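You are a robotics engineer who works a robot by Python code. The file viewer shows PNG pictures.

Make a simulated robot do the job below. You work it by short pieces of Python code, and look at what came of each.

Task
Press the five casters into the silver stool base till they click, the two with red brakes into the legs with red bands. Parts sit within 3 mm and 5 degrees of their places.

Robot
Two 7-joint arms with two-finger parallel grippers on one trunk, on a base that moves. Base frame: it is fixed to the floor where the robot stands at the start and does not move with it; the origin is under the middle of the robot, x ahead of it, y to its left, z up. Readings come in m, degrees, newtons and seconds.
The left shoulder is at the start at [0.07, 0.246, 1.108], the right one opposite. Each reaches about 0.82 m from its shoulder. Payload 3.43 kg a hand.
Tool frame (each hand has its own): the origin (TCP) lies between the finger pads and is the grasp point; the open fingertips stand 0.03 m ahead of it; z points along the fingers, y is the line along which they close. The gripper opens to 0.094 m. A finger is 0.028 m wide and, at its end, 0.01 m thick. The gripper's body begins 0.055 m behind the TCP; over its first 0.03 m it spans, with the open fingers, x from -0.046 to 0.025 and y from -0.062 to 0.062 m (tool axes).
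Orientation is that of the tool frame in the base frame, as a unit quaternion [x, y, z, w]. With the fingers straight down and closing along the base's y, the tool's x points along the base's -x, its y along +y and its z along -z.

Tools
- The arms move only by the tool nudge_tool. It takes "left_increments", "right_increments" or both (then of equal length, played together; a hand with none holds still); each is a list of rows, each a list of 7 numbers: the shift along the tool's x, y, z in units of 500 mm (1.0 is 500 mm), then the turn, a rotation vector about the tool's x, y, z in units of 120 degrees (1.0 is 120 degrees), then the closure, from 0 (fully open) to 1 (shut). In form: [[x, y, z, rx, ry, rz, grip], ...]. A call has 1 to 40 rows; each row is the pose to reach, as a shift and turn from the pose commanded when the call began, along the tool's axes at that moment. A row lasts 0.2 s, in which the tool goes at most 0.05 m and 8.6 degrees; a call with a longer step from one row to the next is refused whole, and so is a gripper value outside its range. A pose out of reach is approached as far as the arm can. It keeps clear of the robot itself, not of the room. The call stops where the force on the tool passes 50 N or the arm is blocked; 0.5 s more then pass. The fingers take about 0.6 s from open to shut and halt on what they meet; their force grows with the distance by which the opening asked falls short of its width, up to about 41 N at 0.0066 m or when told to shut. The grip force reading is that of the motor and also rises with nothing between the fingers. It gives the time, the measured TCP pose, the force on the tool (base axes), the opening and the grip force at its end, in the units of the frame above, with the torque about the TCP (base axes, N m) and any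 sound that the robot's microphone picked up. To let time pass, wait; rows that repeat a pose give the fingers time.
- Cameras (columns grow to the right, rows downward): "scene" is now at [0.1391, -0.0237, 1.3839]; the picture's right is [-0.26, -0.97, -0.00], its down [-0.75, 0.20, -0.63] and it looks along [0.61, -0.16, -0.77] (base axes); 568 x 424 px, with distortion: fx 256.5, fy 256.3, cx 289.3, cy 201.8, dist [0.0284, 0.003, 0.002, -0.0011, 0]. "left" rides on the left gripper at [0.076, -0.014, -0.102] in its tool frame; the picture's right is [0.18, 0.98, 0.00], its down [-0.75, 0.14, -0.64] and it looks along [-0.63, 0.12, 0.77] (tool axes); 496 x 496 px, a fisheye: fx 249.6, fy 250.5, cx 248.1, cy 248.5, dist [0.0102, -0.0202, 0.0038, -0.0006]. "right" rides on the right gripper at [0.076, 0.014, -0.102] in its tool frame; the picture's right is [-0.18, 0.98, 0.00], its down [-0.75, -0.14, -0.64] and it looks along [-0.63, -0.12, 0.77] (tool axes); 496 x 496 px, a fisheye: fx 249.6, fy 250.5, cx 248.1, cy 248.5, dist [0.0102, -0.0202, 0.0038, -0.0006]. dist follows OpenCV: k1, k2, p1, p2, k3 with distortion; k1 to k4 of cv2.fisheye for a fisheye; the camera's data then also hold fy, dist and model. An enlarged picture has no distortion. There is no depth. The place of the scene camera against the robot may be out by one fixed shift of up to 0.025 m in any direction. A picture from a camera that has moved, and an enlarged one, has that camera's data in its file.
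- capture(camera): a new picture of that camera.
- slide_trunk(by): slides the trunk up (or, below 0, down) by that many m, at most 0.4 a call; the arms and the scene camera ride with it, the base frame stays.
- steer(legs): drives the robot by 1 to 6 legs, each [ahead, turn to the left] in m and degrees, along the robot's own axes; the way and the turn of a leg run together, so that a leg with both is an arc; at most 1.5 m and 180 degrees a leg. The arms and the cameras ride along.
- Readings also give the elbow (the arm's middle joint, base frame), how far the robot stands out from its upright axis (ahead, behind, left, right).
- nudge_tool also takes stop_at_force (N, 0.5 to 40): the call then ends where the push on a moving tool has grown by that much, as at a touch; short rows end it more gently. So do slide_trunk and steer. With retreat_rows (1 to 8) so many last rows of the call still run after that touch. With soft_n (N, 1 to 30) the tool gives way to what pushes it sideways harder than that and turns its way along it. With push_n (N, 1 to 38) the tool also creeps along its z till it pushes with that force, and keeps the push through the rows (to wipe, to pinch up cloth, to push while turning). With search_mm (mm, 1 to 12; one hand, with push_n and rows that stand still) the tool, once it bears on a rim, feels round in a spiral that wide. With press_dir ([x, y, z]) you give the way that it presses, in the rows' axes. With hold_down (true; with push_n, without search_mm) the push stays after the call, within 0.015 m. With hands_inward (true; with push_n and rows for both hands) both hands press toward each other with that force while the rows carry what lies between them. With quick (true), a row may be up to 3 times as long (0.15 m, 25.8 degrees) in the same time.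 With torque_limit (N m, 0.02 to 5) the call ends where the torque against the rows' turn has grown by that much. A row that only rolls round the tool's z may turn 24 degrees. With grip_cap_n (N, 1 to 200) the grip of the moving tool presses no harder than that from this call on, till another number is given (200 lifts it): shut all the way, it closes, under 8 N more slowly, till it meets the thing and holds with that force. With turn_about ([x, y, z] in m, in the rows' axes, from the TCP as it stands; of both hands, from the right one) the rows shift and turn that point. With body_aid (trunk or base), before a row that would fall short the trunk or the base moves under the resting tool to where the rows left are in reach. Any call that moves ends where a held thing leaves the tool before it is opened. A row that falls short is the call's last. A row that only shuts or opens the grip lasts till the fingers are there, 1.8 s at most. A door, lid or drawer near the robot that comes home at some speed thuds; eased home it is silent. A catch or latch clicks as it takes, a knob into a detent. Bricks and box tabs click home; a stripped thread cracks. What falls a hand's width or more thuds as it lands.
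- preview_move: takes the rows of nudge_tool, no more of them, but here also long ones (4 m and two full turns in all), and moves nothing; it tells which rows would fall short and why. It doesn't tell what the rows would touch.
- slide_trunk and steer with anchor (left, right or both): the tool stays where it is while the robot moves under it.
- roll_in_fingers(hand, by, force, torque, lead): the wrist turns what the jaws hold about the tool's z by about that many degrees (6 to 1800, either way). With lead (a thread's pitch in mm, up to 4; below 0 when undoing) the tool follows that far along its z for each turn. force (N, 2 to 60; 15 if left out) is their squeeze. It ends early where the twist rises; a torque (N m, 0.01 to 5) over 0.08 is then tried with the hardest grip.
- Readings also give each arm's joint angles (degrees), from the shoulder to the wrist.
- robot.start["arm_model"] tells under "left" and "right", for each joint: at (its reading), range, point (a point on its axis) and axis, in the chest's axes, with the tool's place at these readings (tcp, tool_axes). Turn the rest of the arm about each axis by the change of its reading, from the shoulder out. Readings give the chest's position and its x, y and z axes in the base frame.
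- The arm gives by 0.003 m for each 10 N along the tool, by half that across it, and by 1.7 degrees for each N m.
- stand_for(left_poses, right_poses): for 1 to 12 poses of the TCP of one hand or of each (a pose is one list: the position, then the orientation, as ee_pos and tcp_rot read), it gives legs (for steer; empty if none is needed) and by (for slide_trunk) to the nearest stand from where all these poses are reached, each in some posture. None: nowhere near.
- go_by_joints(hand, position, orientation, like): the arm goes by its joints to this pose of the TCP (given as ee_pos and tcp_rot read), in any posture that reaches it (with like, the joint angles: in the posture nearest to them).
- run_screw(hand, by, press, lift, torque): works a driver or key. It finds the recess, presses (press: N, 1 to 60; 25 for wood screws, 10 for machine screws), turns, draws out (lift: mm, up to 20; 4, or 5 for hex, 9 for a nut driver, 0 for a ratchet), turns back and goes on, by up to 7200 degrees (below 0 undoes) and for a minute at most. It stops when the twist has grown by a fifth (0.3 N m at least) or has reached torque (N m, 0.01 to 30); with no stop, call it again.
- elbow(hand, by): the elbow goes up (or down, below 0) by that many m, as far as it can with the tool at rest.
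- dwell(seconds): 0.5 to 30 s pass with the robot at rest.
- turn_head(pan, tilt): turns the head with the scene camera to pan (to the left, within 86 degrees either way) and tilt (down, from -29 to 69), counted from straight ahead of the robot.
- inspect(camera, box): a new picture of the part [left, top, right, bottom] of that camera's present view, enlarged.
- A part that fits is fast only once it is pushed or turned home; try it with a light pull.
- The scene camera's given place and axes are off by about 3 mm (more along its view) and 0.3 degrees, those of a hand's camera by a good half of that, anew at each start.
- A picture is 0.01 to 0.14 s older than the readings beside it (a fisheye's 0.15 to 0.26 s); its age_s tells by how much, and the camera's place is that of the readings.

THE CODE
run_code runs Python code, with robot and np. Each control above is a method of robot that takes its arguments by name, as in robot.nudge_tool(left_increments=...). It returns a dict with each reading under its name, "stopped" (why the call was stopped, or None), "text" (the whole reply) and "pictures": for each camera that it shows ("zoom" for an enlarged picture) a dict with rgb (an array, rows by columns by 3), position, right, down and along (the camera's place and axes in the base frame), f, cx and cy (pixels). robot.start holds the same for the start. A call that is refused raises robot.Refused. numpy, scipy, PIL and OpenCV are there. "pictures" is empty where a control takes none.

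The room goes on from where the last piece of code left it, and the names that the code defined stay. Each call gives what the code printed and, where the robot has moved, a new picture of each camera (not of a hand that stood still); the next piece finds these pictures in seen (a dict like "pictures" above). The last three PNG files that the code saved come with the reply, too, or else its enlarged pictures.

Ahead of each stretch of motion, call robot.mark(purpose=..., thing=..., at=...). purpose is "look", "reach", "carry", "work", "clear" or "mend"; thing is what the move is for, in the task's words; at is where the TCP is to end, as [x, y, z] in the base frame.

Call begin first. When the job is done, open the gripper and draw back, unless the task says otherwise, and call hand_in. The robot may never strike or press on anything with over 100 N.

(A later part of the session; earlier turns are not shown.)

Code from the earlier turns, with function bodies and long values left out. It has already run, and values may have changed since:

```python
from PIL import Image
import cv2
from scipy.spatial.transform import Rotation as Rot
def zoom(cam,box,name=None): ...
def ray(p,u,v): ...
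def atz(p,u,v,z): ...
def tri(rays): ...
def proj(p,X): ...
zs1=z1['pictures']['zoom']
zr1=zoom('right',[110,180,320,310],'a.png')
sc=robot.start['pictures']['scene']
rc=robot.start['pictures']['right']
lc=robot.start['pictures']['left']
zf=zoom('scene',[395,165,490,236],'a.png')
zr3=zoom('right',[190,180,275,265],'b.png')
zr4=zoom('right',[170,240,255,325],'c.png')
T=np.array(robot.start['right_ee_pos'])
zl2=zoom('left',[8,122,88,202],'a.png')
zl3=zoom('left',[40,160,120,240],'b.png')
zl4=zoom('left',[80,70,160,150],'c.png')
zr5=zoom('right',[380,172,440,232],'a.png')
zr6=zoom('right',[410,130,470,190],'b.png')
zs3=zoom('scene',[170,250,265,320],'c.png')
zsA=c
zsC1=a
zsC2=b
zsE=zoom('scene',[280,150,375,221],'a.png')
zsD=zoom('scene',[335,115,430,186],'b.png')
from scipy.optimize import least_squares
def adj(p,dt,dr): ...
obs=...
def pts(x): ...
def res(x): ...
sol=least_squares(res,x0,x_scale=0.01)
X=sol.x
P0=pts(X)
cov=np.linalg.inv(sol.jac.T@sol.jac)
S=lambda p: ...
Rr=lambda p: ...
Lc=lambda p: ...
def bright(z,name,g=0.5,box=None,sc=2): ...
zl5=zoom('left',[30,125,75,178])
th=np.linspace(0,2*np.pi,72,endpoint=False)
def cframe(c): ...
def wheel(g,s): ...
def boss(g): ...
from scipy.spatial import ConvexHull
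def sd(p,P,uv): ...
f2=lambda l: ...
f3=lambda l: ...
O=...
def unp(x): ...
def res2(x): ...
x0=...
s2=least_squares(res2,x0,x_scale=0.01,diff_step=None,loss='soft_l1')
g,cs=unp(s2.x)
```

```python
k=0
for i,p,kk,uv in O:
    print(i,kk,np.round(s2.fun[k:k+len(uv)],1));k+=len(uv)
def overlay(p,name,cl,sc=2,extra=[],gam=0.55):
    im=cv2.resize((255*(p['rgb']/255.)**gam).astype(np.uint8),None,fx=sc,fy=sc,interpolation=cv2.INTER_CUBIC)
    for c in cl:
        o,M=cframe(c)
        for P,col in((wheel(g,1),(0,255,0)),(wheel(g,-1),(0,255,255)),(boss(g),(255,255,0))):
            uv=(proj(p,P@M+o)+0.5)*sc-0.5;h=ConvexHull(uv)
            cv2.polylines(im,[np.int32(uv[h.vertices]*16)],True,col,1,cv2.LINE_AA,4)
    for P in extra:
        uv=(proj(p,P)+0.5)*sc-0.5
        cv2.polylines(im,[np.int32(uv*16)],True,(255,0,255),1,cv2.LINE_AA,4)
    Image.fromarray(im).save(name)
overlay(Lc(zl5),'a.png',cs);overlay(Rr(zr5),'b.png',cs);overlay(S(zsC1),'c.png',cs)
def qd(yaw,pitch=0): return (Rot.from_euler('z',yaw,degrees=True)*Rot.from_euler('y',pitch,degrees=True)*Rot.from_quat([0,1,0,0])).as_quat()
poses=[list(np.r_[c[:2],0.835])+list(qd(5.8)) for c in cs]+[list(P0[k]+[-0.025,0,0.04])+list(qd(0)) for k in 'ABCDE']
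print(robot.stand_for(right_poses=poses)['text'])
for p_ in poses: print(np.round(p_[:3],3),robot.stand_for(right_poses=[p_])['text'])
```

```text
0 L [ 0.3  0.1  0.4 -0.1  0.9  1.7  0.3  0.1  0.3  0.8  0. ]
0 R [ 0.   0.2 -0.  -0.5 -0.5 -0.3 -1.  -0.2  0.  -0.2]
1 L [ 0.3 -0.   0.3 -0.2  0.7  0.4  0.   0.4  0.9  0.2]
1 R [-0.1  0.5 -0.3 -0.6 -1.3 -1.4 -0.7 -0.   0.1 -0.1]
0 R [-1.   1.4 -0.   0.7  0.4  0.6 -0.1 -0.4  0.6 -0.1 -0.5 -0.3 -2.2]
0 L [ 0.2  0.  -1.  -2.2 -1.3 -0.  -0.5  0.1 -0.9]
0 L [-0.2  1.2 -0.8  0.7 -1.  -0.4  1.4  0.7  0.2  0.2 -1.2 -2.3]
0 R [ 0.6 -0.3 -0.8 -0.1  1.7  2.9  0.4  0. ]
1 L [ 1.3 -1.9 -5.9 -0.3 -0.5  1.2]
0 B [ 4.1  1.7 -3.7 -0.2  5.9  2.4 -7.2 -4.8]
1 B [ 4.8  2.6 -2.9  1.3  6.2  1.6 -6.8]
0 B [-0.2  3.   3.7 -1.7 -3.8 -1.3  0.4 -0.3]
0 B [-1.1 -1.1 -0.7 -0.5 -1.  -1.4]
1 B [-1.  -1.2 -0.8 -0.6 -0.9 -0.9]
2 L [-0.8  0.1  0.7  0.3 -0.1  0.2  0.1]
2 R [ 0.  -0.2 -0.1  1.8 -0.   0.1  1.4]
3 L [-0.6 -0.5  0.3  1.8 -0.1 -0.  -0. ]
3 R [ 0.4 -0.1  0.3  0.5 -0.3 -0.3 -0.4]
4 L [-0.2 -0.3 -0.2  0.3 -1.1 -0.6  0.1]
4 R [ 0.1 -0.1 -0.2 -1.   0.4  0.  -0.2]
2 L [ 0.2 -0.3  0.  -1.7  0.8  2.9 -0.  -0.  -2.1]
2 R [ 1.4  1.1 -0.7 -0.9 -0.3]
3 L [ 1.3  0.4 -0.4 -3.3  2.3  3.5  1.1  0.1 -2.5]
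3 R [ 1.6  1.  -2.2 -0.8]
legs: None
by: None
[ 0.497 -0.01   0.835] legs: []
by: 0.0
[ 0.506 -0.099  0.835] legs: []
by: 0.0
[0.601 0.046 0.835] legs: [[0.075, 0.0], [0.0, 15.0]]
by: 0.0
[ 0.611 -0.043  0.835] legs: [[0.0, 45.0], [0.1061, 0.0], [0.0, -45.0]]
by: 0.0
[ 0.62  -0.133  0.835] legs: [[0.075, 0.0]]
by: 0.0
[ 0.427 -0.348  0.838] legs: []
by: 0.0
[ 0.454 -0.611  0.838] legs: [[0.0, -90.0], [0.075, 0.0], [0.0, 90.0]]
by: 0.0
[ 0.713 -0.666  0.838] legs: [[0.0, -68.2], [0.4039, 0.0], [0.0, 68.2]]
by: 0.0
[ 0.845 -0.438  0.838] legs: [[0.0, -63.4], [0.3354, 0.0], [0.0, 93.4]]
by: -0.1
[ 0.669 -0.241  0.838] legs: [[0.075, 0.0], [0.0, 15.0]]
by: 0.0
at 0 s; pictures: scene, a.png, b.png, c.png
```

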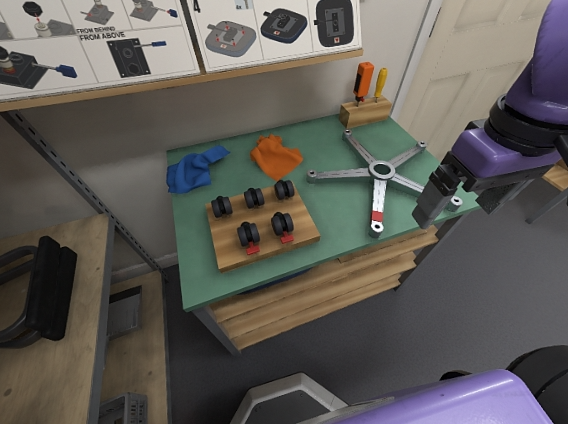

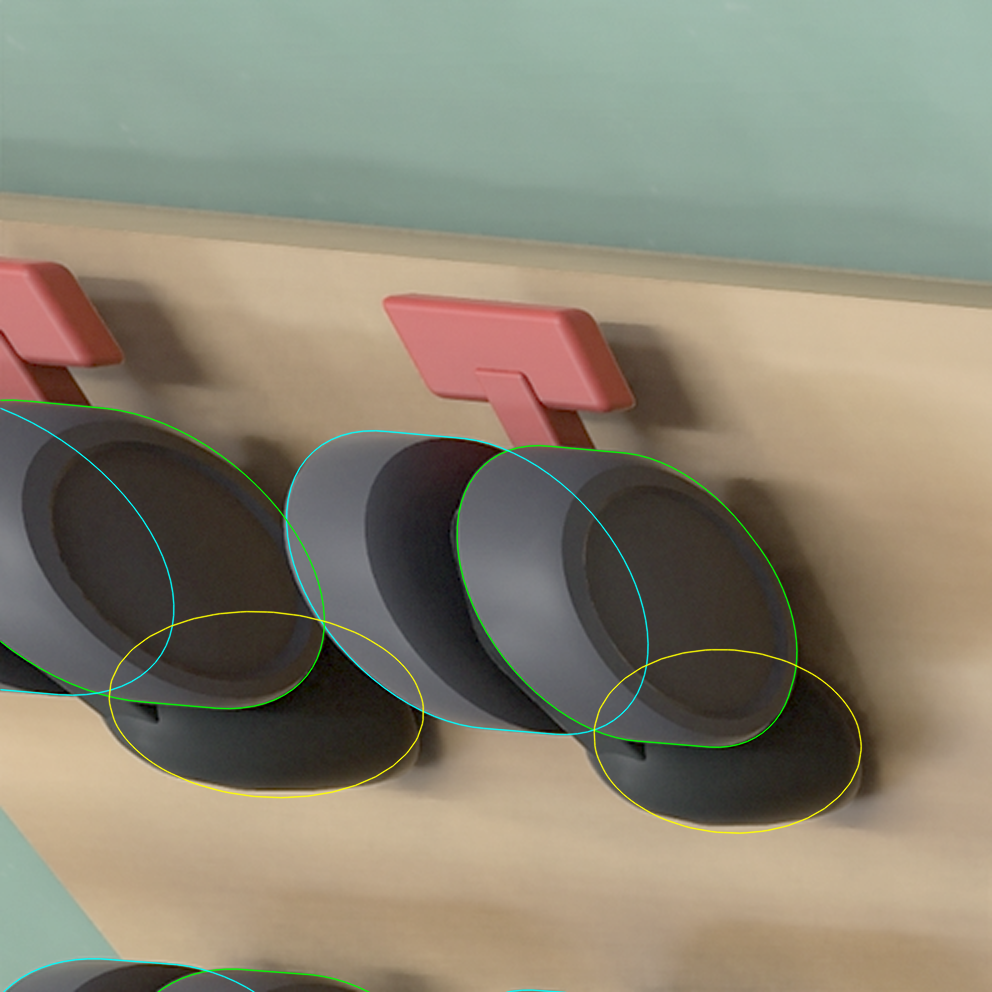

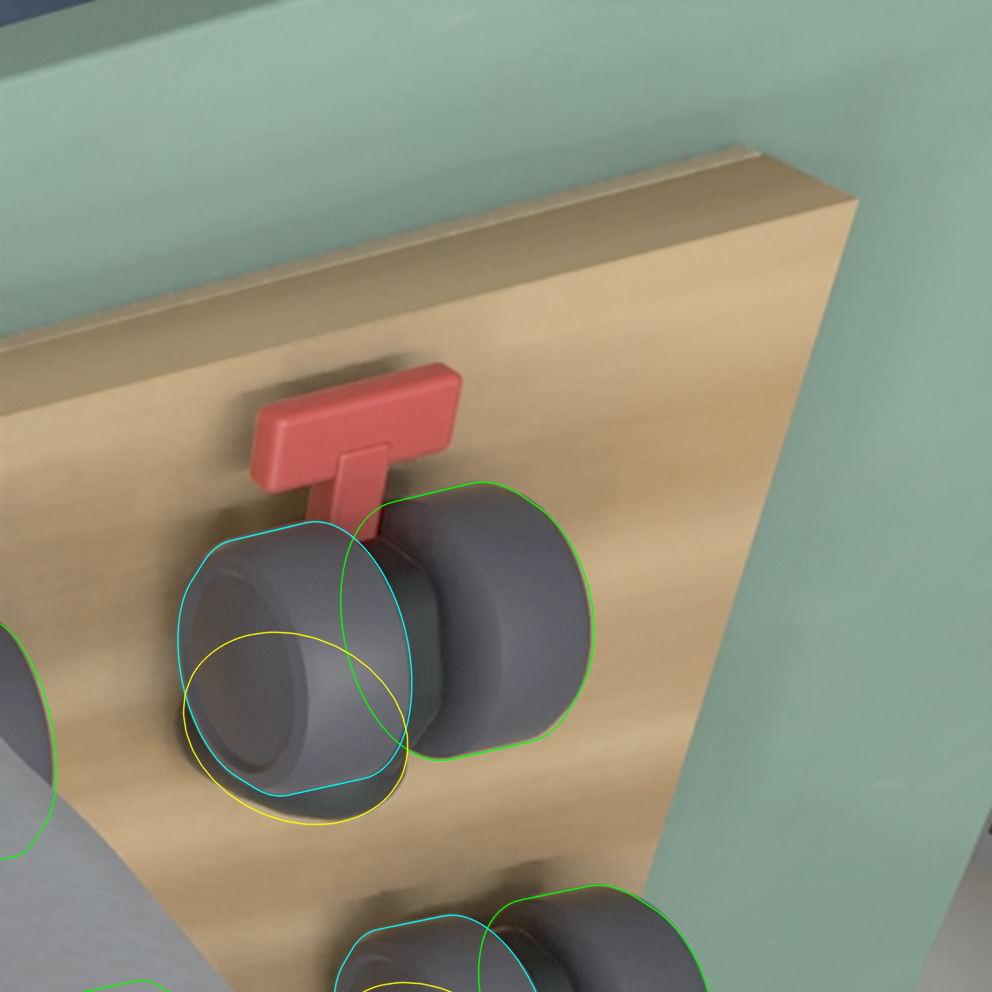

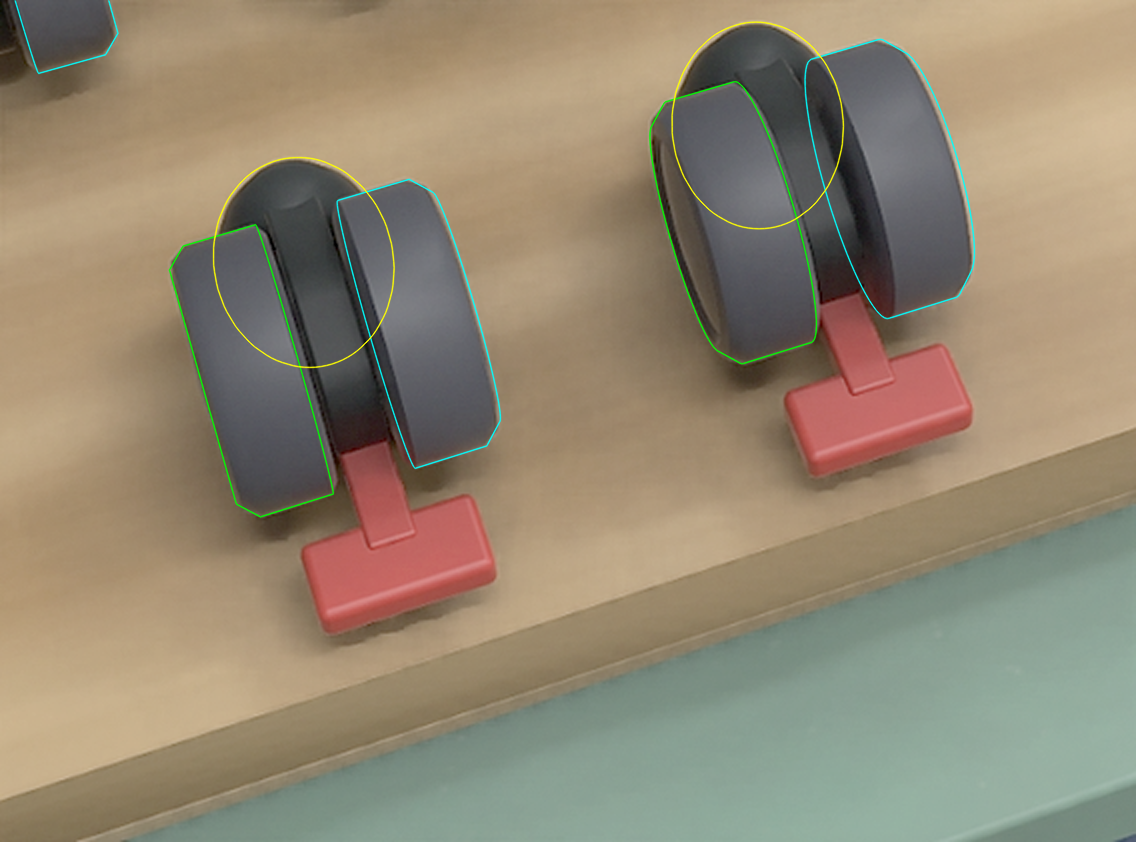

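```python
from scipy.spatial.transform import Slerp
st=dict(robot.start)
def upd(r,show=True):
    global st
    st=r
    if show:
        keep=[l for l in r['text'].split('\n') if not l.startswith(('left_','chest axes','stands','head pan'))]
        print('\n'.join(keep))
    return r
def Rd(yaw,pitch=0): return Rot.from_quat(qd(yaw,pitch))
def cur(): return np.array(st['right_ee_pos']),Rot.from_quat(st['right_tcp_rot'])
def torows(P,Rs,G,p0=None,R0=None):
    if p0 is None: p0,R0=cur()
    return [[float(v) for v in np.r_[R0.inv().apply(p-p0)/0.5,np.degrees((R0.inv()*R).as_rotvec())/120,gg]] for p,R,gg in zip(P,Rs,G)]
def curve(W,rad=0.05):
    W=[np.array(w,float) for w in W];out=[W[0]]
    for i in range(1,len(W)-1):
        a,b,c=W[i-1:i+2];la=np.linalg.norm(b-a);lc=np.linalg.norm(c-b)
        rr=rad[i-1] if isinstance(rad,(list,tuple)) else rad
        p=b+(a-b)/la*min(rr,la*0.5);q=b+(c-b)/lc*min(rr*1.5,lc*0.5)
        out+=[(1-t)**2*p+2*t*(1-t)*b+t*t*q for t in np.linspace(0,1,15)]
    out.append(W[-1]);out=np.array(out)
    s=np.r_[0,np.cumsum(np.linalg.norm(np.diff(out,axis=0),axis=1))];return out,s
def plan(W,R1,g0,g1,step=0.04,rad=0.04,rs=(0,1),gs=(0,1),p0=None,R0=None):
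    if p0 is None:p0,R0=cur()
    C,s=curve([p0]+list(W),rad);L=s[-1]
    sl=Slerp([0,1],Rot.concatenate([R0,R1]))
    for n in range(3,41):
        t=np.linspace(0,1,n+1);e=0.75*(0.5-0.5*np.cos(np.pi*t))+0.25*t
        P=np.stack([np.interp(e*L,s,C[:,k]) for k in range(3)],1)
        fr=np.clip((e-rs[0])/(rs[1]-rs[0]),0,1);Rs=sl(fr)
        if np.diff(e).max()*L<=step and np.diff(fr).max()*np.degrees((R0.inv()*R1).magnitude())<=8: break
    G=g0+(g1-g0)*np.clip((e-gs[0])/(gs[1]-gs[0]),0,1)
    return torows(P[1:],Rs[1:],G[1:],p0,R0)
OFF=0.009;ZG=0.830
def gpos(c,z=ZG): return np.r_[c[0]+OFF*np.cos(c[3]),c[1]+OFF*np.sin(c[3]),z]
rows=plan([gpos(cs[0],0.97),gpos(cs[0],0.895)],Rd(5.8),0,0.25)
print(len(rows));print(robot.preview_move(right_increments=rows)['text'])
pv=torows([gpos(cs[0],0.895),gpos(cs[0]),gpos(cs[0],0.92),P0['A']+[-0.022,0,0.12],P0['A']+[-0.022,0,0.038]],[Rd(5.8)]*5,[0.25]*5)
print(robot.preview_move(right_increments=pv)['text'])
```

```text
17
every row is in reach
every row is in reach
at 0 s; pictures: scene
```

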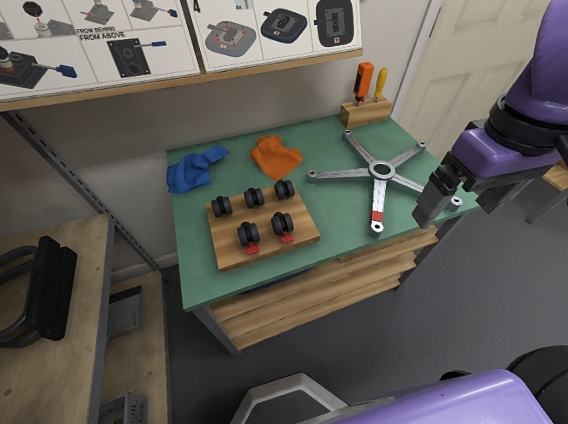

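```python
for z in (1.05,1.1,1.15,1.2): print(z,'scene',atz(S(sc),2,107,z),atz(S(sc),362,55,z),'right',atz(rc,435,383,z),atz(rc,490,355,z),'left',atz(lc,3,336,z),atz(lc,52,357,z))
print('rack lower board')
for z in (0.5,0.6,0.7,0.8): print(z,atz(S(sc),106,214,z),atz(S(sc),90,420,z),atz(lc,262,250,z),atz(lc,275,20,z))
print('rack upper board')
for z in (0.8,0.9,1.0,1.1): print(z,atz(lc,335,200,z),atz(lc,365,20,z))
print(proj(sc,np.array(st['left_ee_pos'])))
```

```text
1.05 scene [0.8195 0.4574 1.05  ] [ 0.8979 -0.4479  1.05  ] right [1.0453 0.1965 1.05  ] [1.0141 0.4664 1.05  ] left [ 0.9122 -0.237   1.05  ] [ 0.8974 -0.026   1.05  ]
1.1 scene [0.7149 0.3838 1.1   ] [ 0.7812 -0.3825  1.1   ] right [0.7842 0.0429 1.1   ] [0.7629 0.2275 1.1   ] left [ 0.7354 -0.0544  1.1   ] [0.7251 0.0914 1.1   ]
1.15 scene [0.6102 0.3101 1.15  ] [ 0.6646 -0.3171  1.15  ] right [ 0.523  -0.1107  1.15  ] [ 0.5116 -0.0113  1.15  ] left [0.5585 0.1283 1.15  ] [0.5528 0.2089 1.15  ]
1.2 scene [0.5056 0.2364 1.2   ] [ 0.5479 -0.2517  1.2   ] right [ 0.2619 -0.2644  1.2   ] [ 0.2603 -0.2502  1.2   ] left [0.3816 0.3109 1.2   ] [0.3805 0.3264 1.2   ]
rack lower board
0.5 [0.9595 0.5538 0.5   ] [0.2668 0.4647 0.5   ] [0.9244 0.5167 0.5   ] [0.1699 0.3927 0.5   ]
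0.6 [0.8657 0.488  0.6   ] [0.2521 0.4091 0.6   ] [0.8423 0.4939 0.6   ] [0.1938 0.3873 0.6   ]
0.7 [0.772  0.4222 0.7   ] [0.2375 0.3535 0.7   ] [0.7601 0.4711 0.7   ] [0.2176 0.3819 0.7   ]
0.8 [0.6782 0.3564 0.8   ] [0.2228 0.2979 0.8   ] [0.6779 0.4483 0.8   ] [0.2414 0.3765 0.8   ]
rack upper board
0.8 [0.528  0.5612 0.8   ] [0.1881 0.5125 0.8   ]
0.9 [0.4823 0.511  0.9   ] [0.2249 0.4741 0.9   ]
1.0 [0.4365 0.4608 1.    ] [0.2616 0.4357 1.    ]
1.1 [0.3907 0.4106 1.1   ] [0.2984 0.3974 1.1   ]
[[-99.4744 241.3771]]
at 0 s; pictures: none, as the robot has not moved
```

```python
robot.mark(purpose='reach',thing='caster with red brake',at=[float(v) for v in gpos(cs[0])])
r=upd(robot.nudge_tool(right_increments=rows))
pc=robot.capture(camera='right')['pictures']['right']
uv=proj(pc,cs[0][:3])[0];print(uv)
zc=zoom('right',[uv[0]-100,uv[1]-100,uv[0]+100,uv[1]+100])
overlay(zc,'a.png',cs)
zb=zoom('scene',[395,165,490,236],'b.png')
```

```text
time_s: 4.0
right_ee_pos: [0.5062, -0.009, 0.8957]
right_tcp_rot: [-0.049, 0.999, 0.0, -0.002]
right_force: [-0.1, -1.1, 0.6]
right_torque: [-0.01, -0.01, 0.02]
right_width: 0.0699
right_grip_force: 0.0
right_joint angles: [98.1, 16.8, 76.7, 86.1, -52.1, -95.8, 90.9]
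right_elbow: [0.3566, -0.3048, 1.1439]
right joints allow a turn about the tool's z of: [130.0, -290.0]
trunk travel left (down, up): [-0.688, 0.152]
robot x, y, heading: [0.0017, 0.0006, -0.2]
chest position: [0.0001, 0.0007, 1.1066]
[245.6159 168.7355]
at 4 s; pictures: scene, right, a.png, b.png
```

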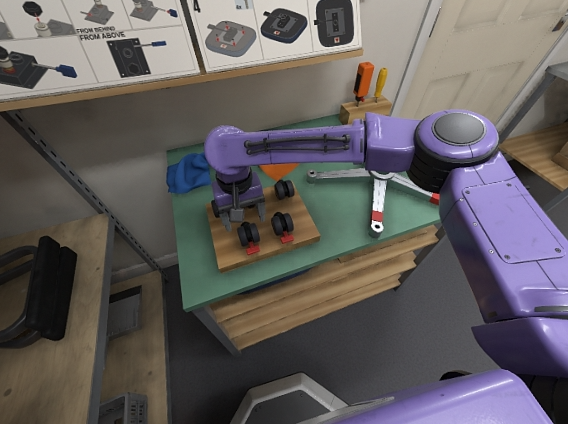

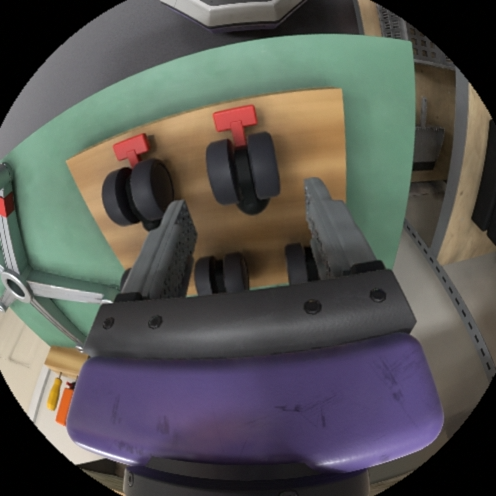

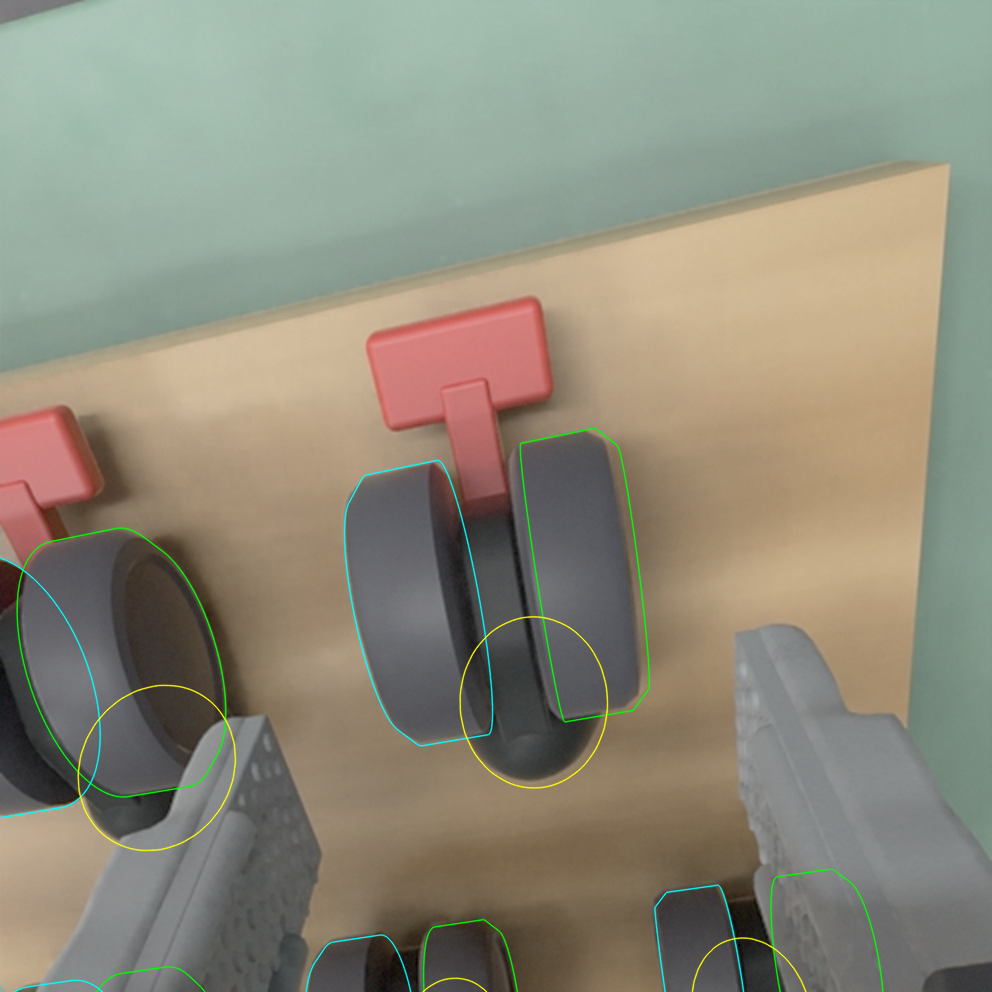

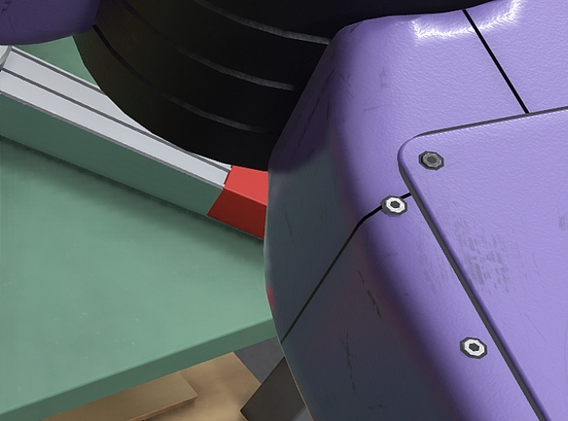

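```python
pre0=pc;zpre0=zc
for c_ in cs: c_[1]-=0.0005
rows=plan([gpos(cs[0])],Rd(5.8),0.25,0.25,step=0.02)
rows+= [rows[-1][:6]+[1.0]]
r=upd(robot.nudge_tool(right_increments=rows))
zc=zoom('right',[150,130,350,330]);overlay(zc,'a.png',cs[:1]);zg0=zc
```

```text
time_s: 6.3
right_ee_pos: [0.5046, -0.0098, 0.8306]
right_tcp_rot: [-0.052, 0.999, 0.001, 0.001]
right_force: [-1.0, 1.0, 0.8]
right_torque: [0.01, -0.04, 0.02]
right_width: 0.0515
right_grip_force: 40.5
right_joint angles: [91.3, 16.0, 74.4, 84.6, -61.1, -89.0, 88.3]
right_elbow: [0.3558, -0.3012, 1.1054]
right joints allow a turn about the tool's z of: [130.0, -270.0]
trunk travel left (down, up): [-0.688, 0.152]
robot x, y, heading: [0.0017, 0.0006, -0.2]
chest position: [-0.0, 0.0006, 1.1066]
at 6 s; pictures: scene, right, a.png
```

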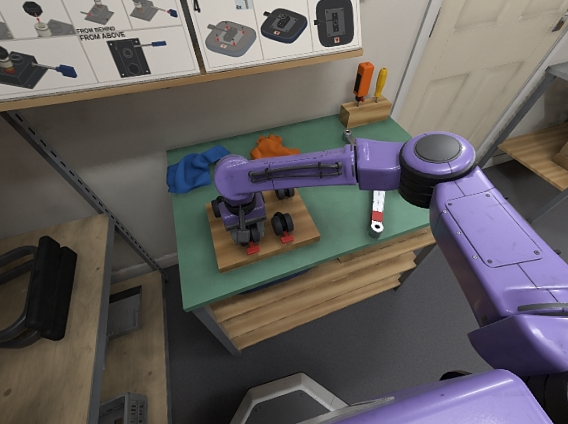

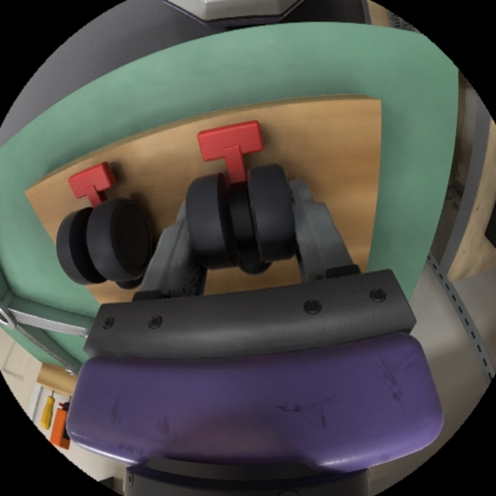

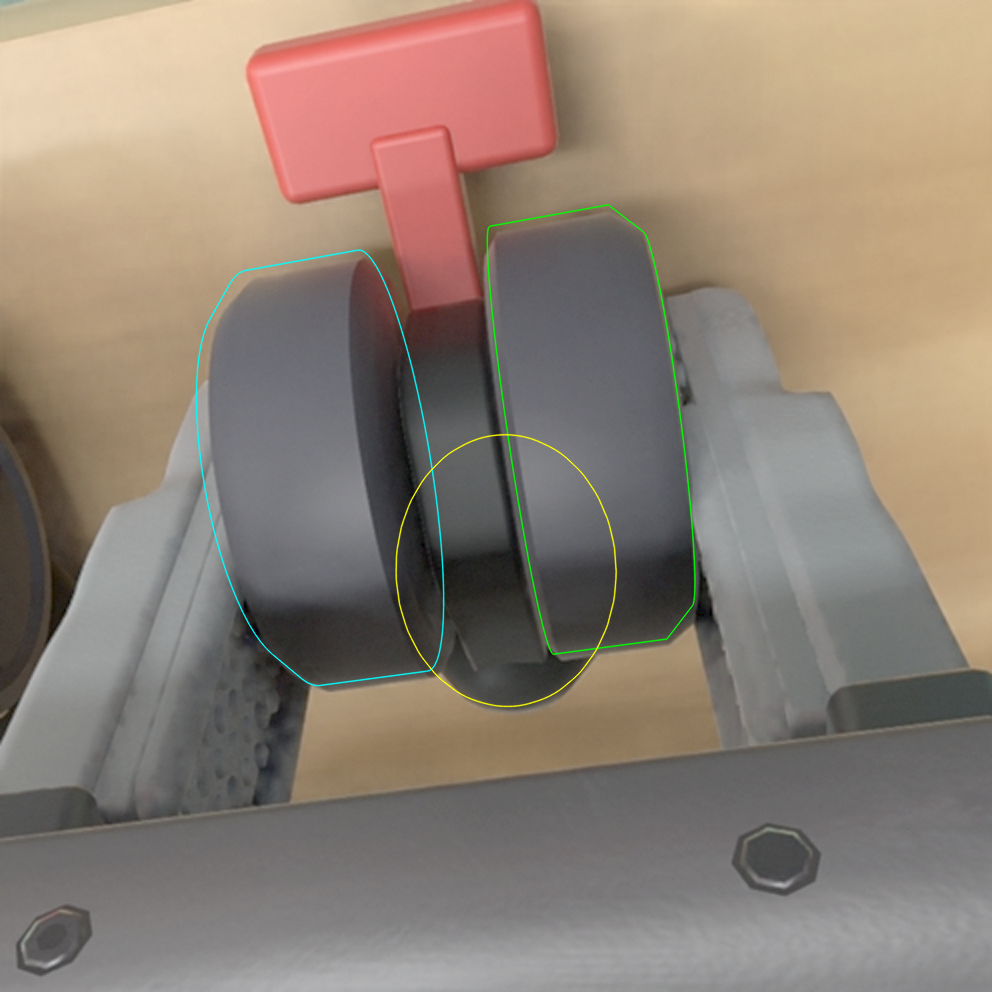

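```python
pg,Rg=cur()
robot.mark(purpose='carry',thing='caster with red brake',at=[float(v) for v in P0['A']+[-0.022,-0.002,0.038]])
rows=plan([pg+[0,0,0.11]],Rg,1,1,step=0.025)
r=upd(robot.nudge_tool(right_increments=rows))
p,R=cur()
pc=robot.capture(camera='right')['pictures']['right']
uv=proj(pc,[0.529,-0.007,0.792])[0];print(uv)
zh=zoom('right',[uv[0]-45,uv[1]-45,uv[0]+45,uv[1]+45]);bright(zh,'a.png',g=0.8)
pl=robot.capture(camera='left')['pictures']['left']
uv=proj(pl,p+[0.01,0,-0.025])[0];print(uv)
zl=zoom('left',[max(0,uv[0]-35),uv[1]-35,max(0,uv[0]-35)+70,uv[1]+35]);bright(zl,'b.png')
zg1=zoom('right',[150,130,350,330]);bright(zg1,'c.png')
```

```text
time_s: 8.3
right_ee_pos: [0.5028, -0.0096, 0.9413]
right_tcp_rot: [-0.052, 0.999, 0.001, 0.001]
right_force: [-0.9, -0.4, -1.2]
right_torque: [0.0, -0.04, 0.0]
right_width: 0.0515
right_grip_force: 40.5
right_joint angles: [102.5, 17.8, 78.7, 87.3, -47.0, -100.0, 92.4]
right_elbow: [0.3504, -0.3065, 1.1649]
right joints allow a turn about the tool's z of: [130.0, -300.0]
trunk travel left (down, up): [-0.688, 0.152]
robot x, y, heading: [0.0017, 0.0006, -0.2]
chest position: [0.0002, 0.0006, 1.1072]
[252.0501 170.3698]
[ 22.2421 184.1408]
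at 8 s; pictures: scene, right, a.png, b.png, c.png
```

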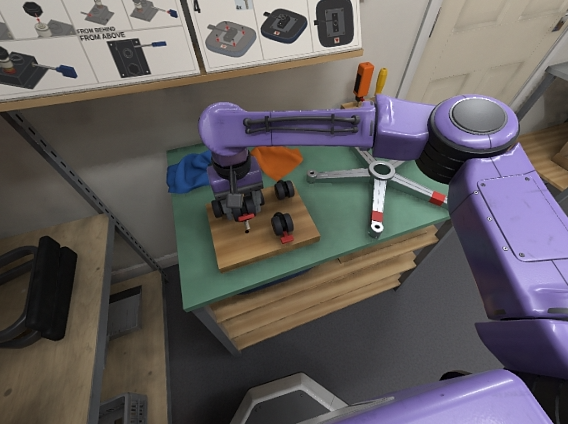

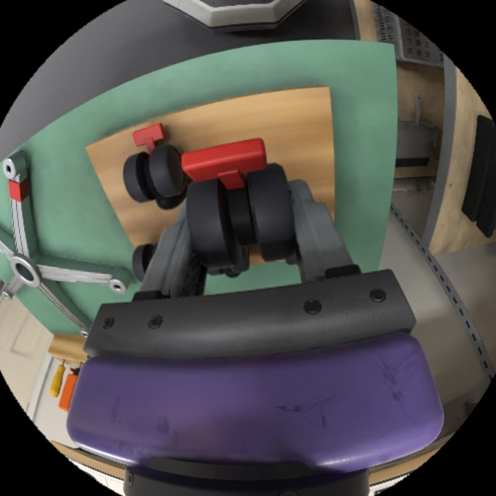

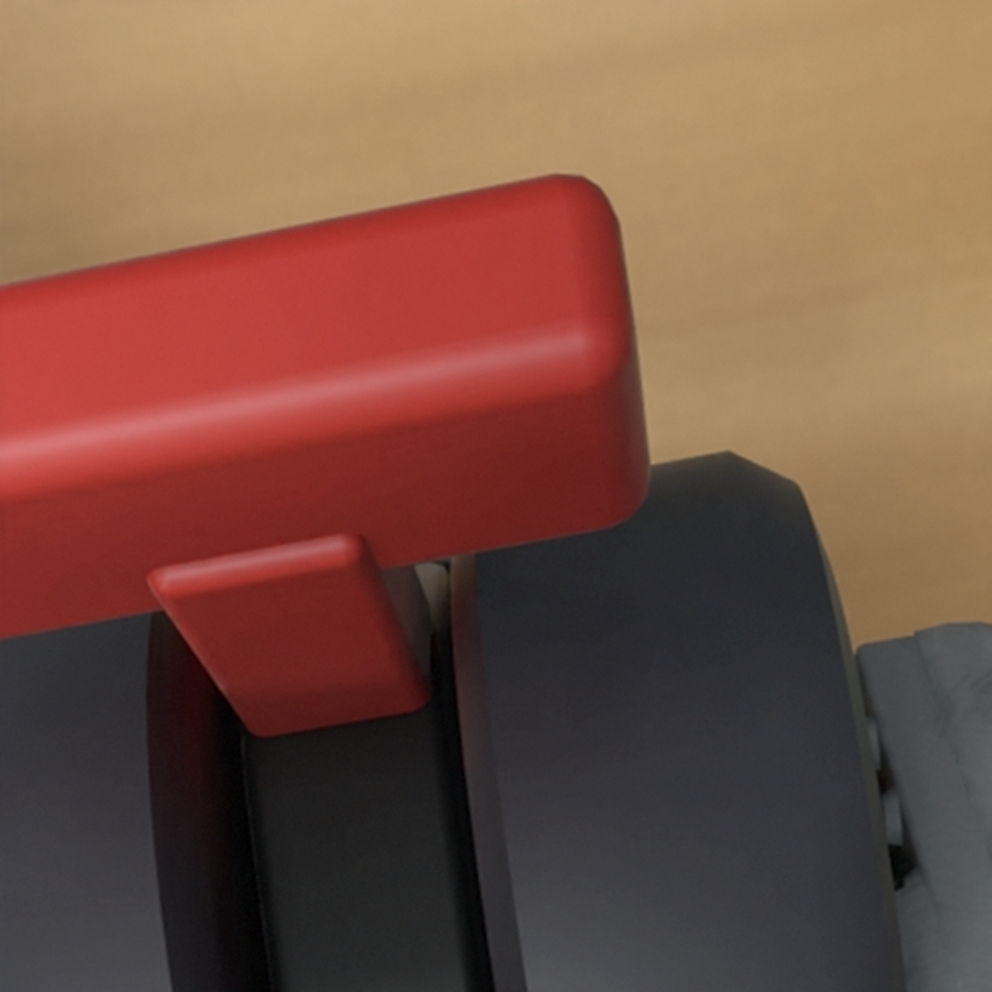

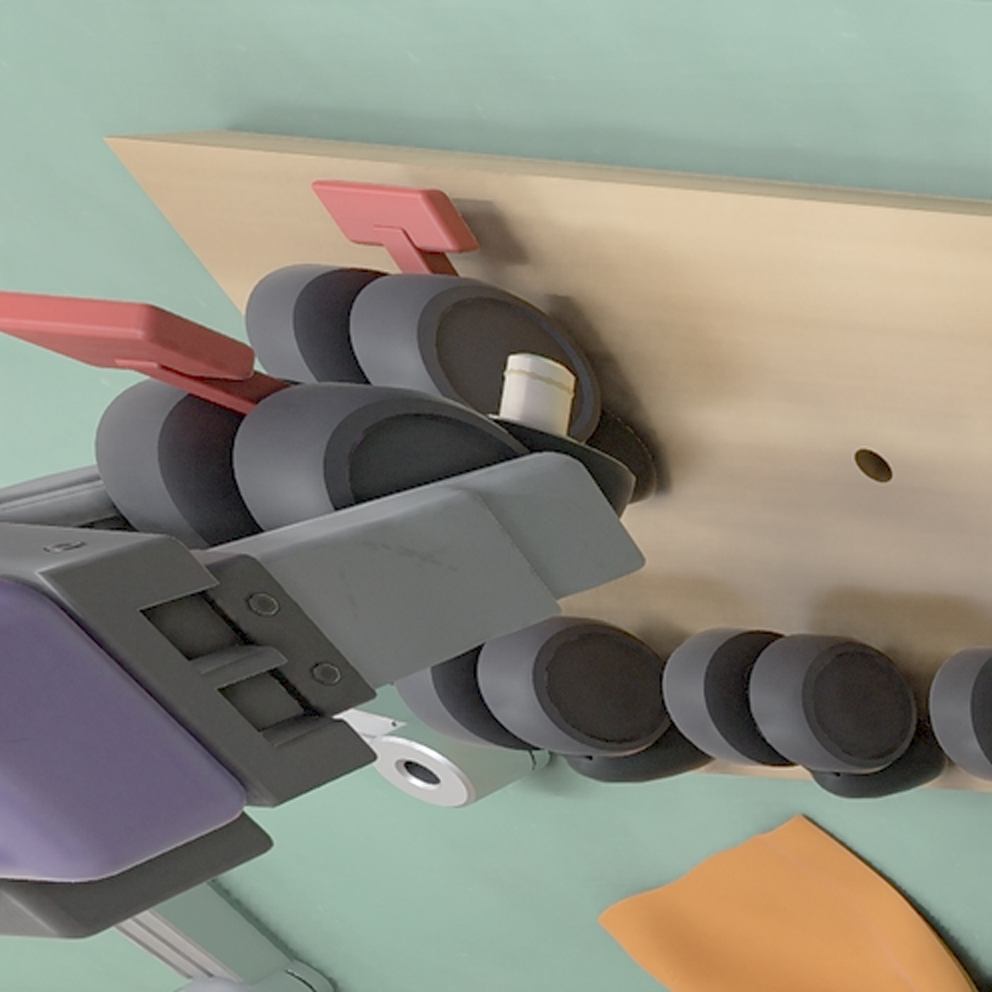

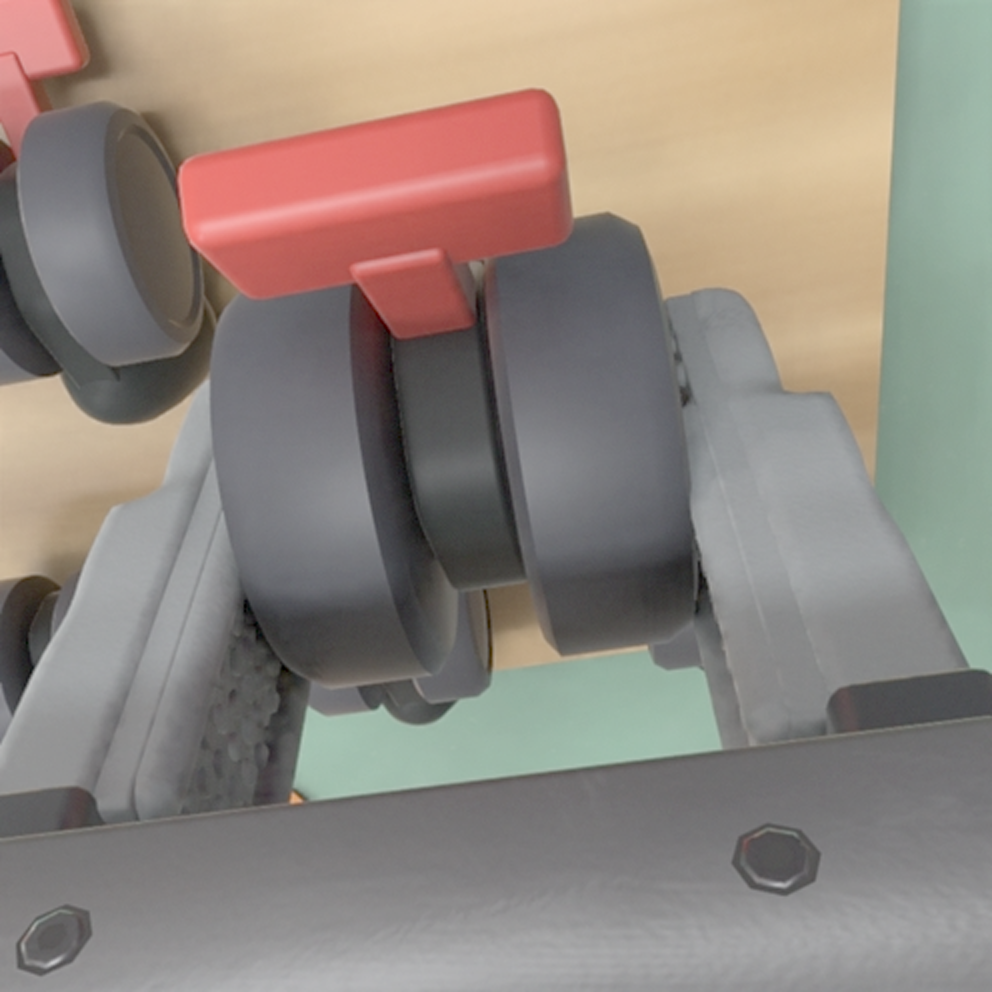

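```python
zs5=zoom('scene',[215,190,285,242]);bright(zs5,'a.png',g=0.6)
zl6=zoom('left',[18,160,48,190]);bright(zl6,'b.png',g=0.45)
h=atz(Lc(zl),*f2([873.5,465.5]),0.7919);print('hole',h,(h-cs[0][:3])@cframe(cs[0])[1].T)
zr7=zoom('right',[112,115,207,215]);bright(zr7,'c.png',g=0.45)
```

```text
hole [ 0.5287 -0.0073  0.7919] [ 0.0321 -0.     -0.0328]
at 8 s; pictures: a.png, b.png, c.png
```

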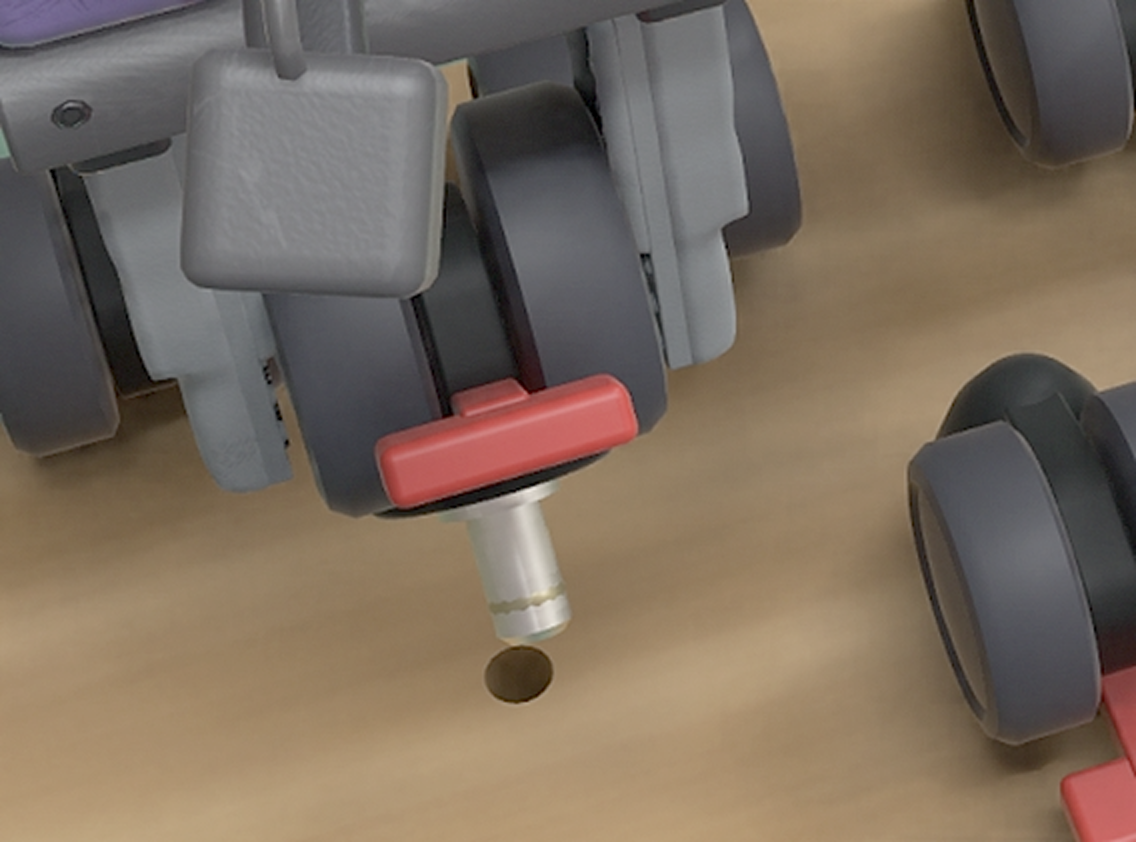

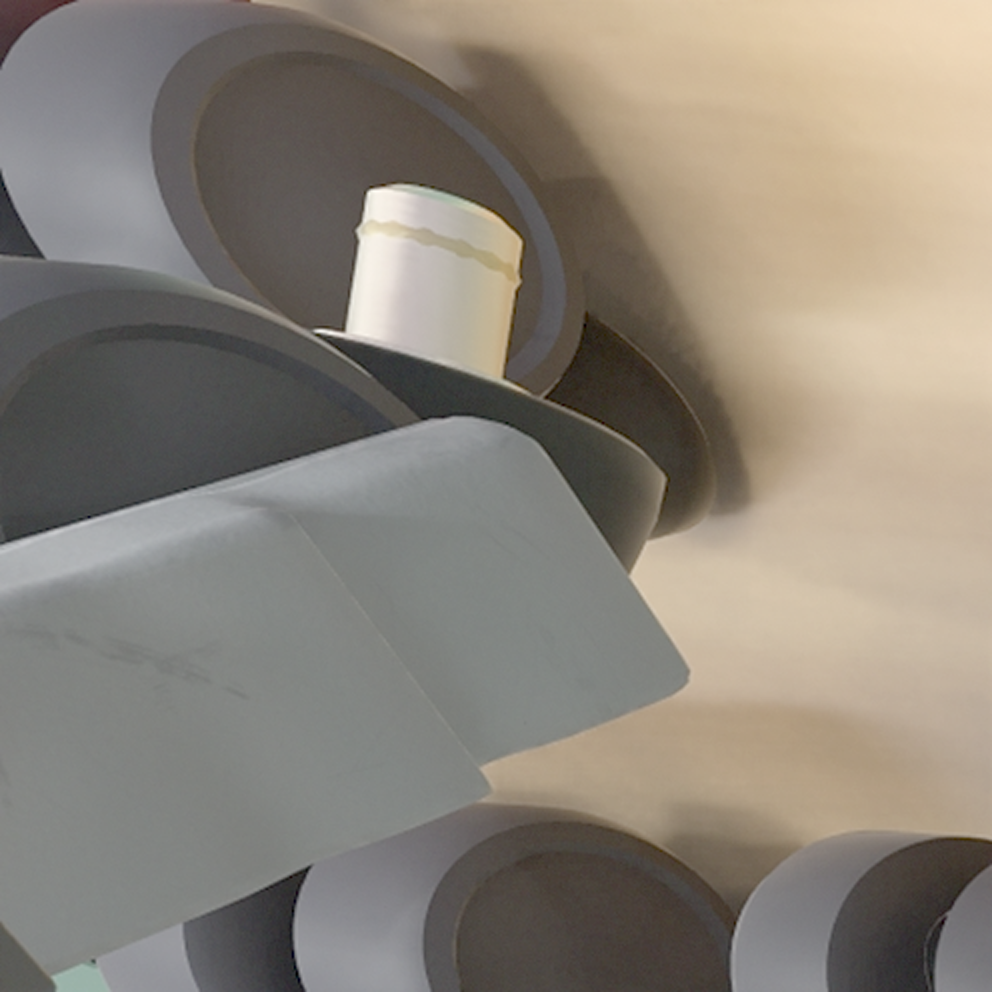

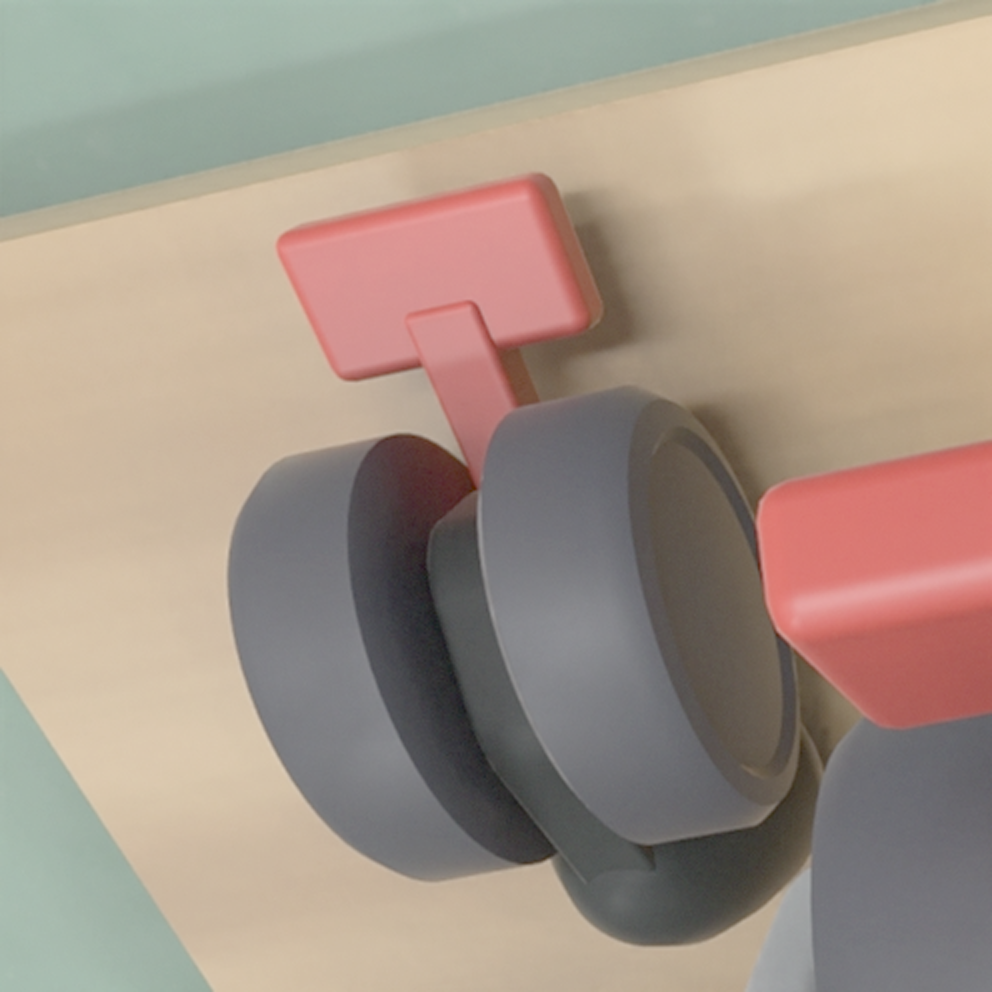

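```python
p,R=cur()
print('tip',tri([ray(S(zs5),*f2([534,630])),ray(Lc(zl6),*f2([446,212]))]))
print('ring',tri([ray(S(zs5),*f2([528,598])),ray(Lc(zl6),*f2([438,255]))]))
print('hole',tri([ray(S(zs5),*f2([518.5,674])),ray(Lc(zl),*f2([873.5,465.5]))]))
# wheels in the hand camera
WR=f2([(240,297),(215,350),(211,440),(225,540),(250,620),(285,668),(325,686),(380,680),(430,671),(455,620)])
WL=f2([(607,212),(638,226),(660,290),(680,420),(694,560),(693,620),(672,641),(620,649),(560,654),(528,580),(505,460),(488,340)])
def fitwheels(z,WL,WR,c0):
    def rr(x):
        o,M=cframe(np.r_[x,c0[3]]);return np.r_[sd(z,wheel(g,1)@M+o,WL),sd(z,wheel(g,-1)@M+o,WR)]
    s=least_squares(rr,c0[:3],x_scale=0.01);return s.x,np.sqrt(np.mean(s.fun**2))
yaw=np.arctan2(*(-R.apply([1,0,0]))[[1,0]])
ax,e=fitwheels(zg1,WL,WR,np.r_[p+[-0.008,0,-0.006],yaw]);print('axle',ax,e,'tool',R.inv().apply(ax-p),np.degrees(yaw))
# wheels in scene and left
def rr(x):
    o,M=cframe(np.r_[x,yaw])
    return np.r_[sd(S(zs5),wheel(g,-1)@M+o,f2([(455,103),(500,90),(545,82),(578,92),(666,410),(652,431)])),sd(S(zs5),wheel(g,1)@M+o,f2([(265,305),(290,410),(328,505),(355,516)])),
      sd(Lc(zl),wheel(g,1)@M+o,f2([(233,460),(260,403),(320,382),(400,387),(470,410),(250,520)]))*2,sd(Lc(zl),wheel(g,-1)@M+o,f2([(96,450),(115,402),(150,381),(115,505)]))*2]
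s=least_squares(rr,ax,x_scale=0.01);ax2=s.x;print('axle outside',ax2,np.round(s.fun,1),R.inv().apply(ax2-p))
tip=tri([ray(S(zs5),*f2([534,630])),ray(Lc(zl6),*f2([446,212]))])[0]
d=(tip-ax2)@cframe([0,0,0,yaw])[1].T;rho=np.hypot(d[0],d[2]);print(d,rho,np.sqrt(rho**2-0.032**2),np.degrees(np.arcsin(0.032/rho)-np.arctan2(d[0],-d[2])))
# pedal tab corner midpoint, upright and now
def onplane(z,uv,c):
    o,M=cframe(c);a,dd=ray(z,*uv);t=((o-a)@M[1])/(dd@M[1]);return (a+t*dd-o)@M.T
t0=tri([ray(S(zsC1),*f2([392,541])),ray(Lc(zl5),*f2([500,372])),ray(Rr(zr5),*f3([368,195])),ray(zpre0,*f2([464,385]))]);d0=(t0[0]-cs[0][:3])@cframe(cs[0])[1].T;print('tab upright',t0,d0)
t1=tri([ray(zg1,*f2([398,259])),ray(Lc(zl),*f2([140,364])),ray(S(zs5),*f2([487,390]))]);d1=(t1[0]-ax2)@cframe([0,0,0,yaw])[1].T;print('tab now',t1,d1)
print(np.hypot(d0[0],d0[2]),np.hypot(d1[0],d1[2]),np.degrees(np.arctan2(d1[2],-d1[0])-np.arctan2(d0[2],-d0[0])))
# socket size
for uv in [(211,262),(313,275),(238,263),(283,268),(242,268),(279,271)]: print(np.linalg.norm(atz(S(zsA),*uv,0.7984)-P0['A']))
print('band',tri([ray(S(zsA),221,129),ray(Rr(zr3),282,303)]),tri([ray(S(zsA),305,228),ray(Rr(zr3),236,206)]))
```

```text
tip (array([ 0.4798, -0.0122,  0.8751]), [0.0002, 0.0002])
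ring (array([ 0.4835, -0.0123,  0.8783]), [0.0001, 0.0001])
hole (array([ 0.5284, -0.0068,  0.7925]), [0.0, 0.0])
axle [ 0.4965 -0.0115  0.9344] 2.4643687138508543 tool [ 0.0064 -0.0013  0.0069] 5.95923366881692
axle outside [ 0.4961 -0.0108  0.9331] [ 1.3  1.7 -0.4  1.   0.9 -0.1 -0.9  1.7 -0.4 -1.1  0.9  1.5  3.   3.2
 -0.2  3.7 -2.4 -2.2 -0.9 -1.5] [ 0.0068 -0.0005  0.0082]
[-0.0164  0.0003 -0.058 ] 0.060285945548021004 0.051092027074867104 47.85772244519444
tab upright (array([ 0.463 , -0.0138,  0.8118]), [0.0005, 0.0001, 0.0002, 0.0006]) [-0.0339  0.0002 -0.0129]
tab now (array([ 0.4645, -0.0139,  0.9505]), [0.0007, 0.0012, 0.0014]) [-0.0317  0.0002  0.0174]
0.03623101191520892 0.036180819282327255 49.44032001514532
0.01575167747696211
0.01619898127225745
0.007205492315513002
0.006908362041253793
0.006277065263571097
0.005659212391672811
band (array([ 0.5125, -0.3664,  0.7888]), [0.0003, 0.0003]) (array([ 0.4661, -0.3726,  0.7926]), [0.0005, 0.0005])
at 8 s; pictures: none, as the robot has not moved
```

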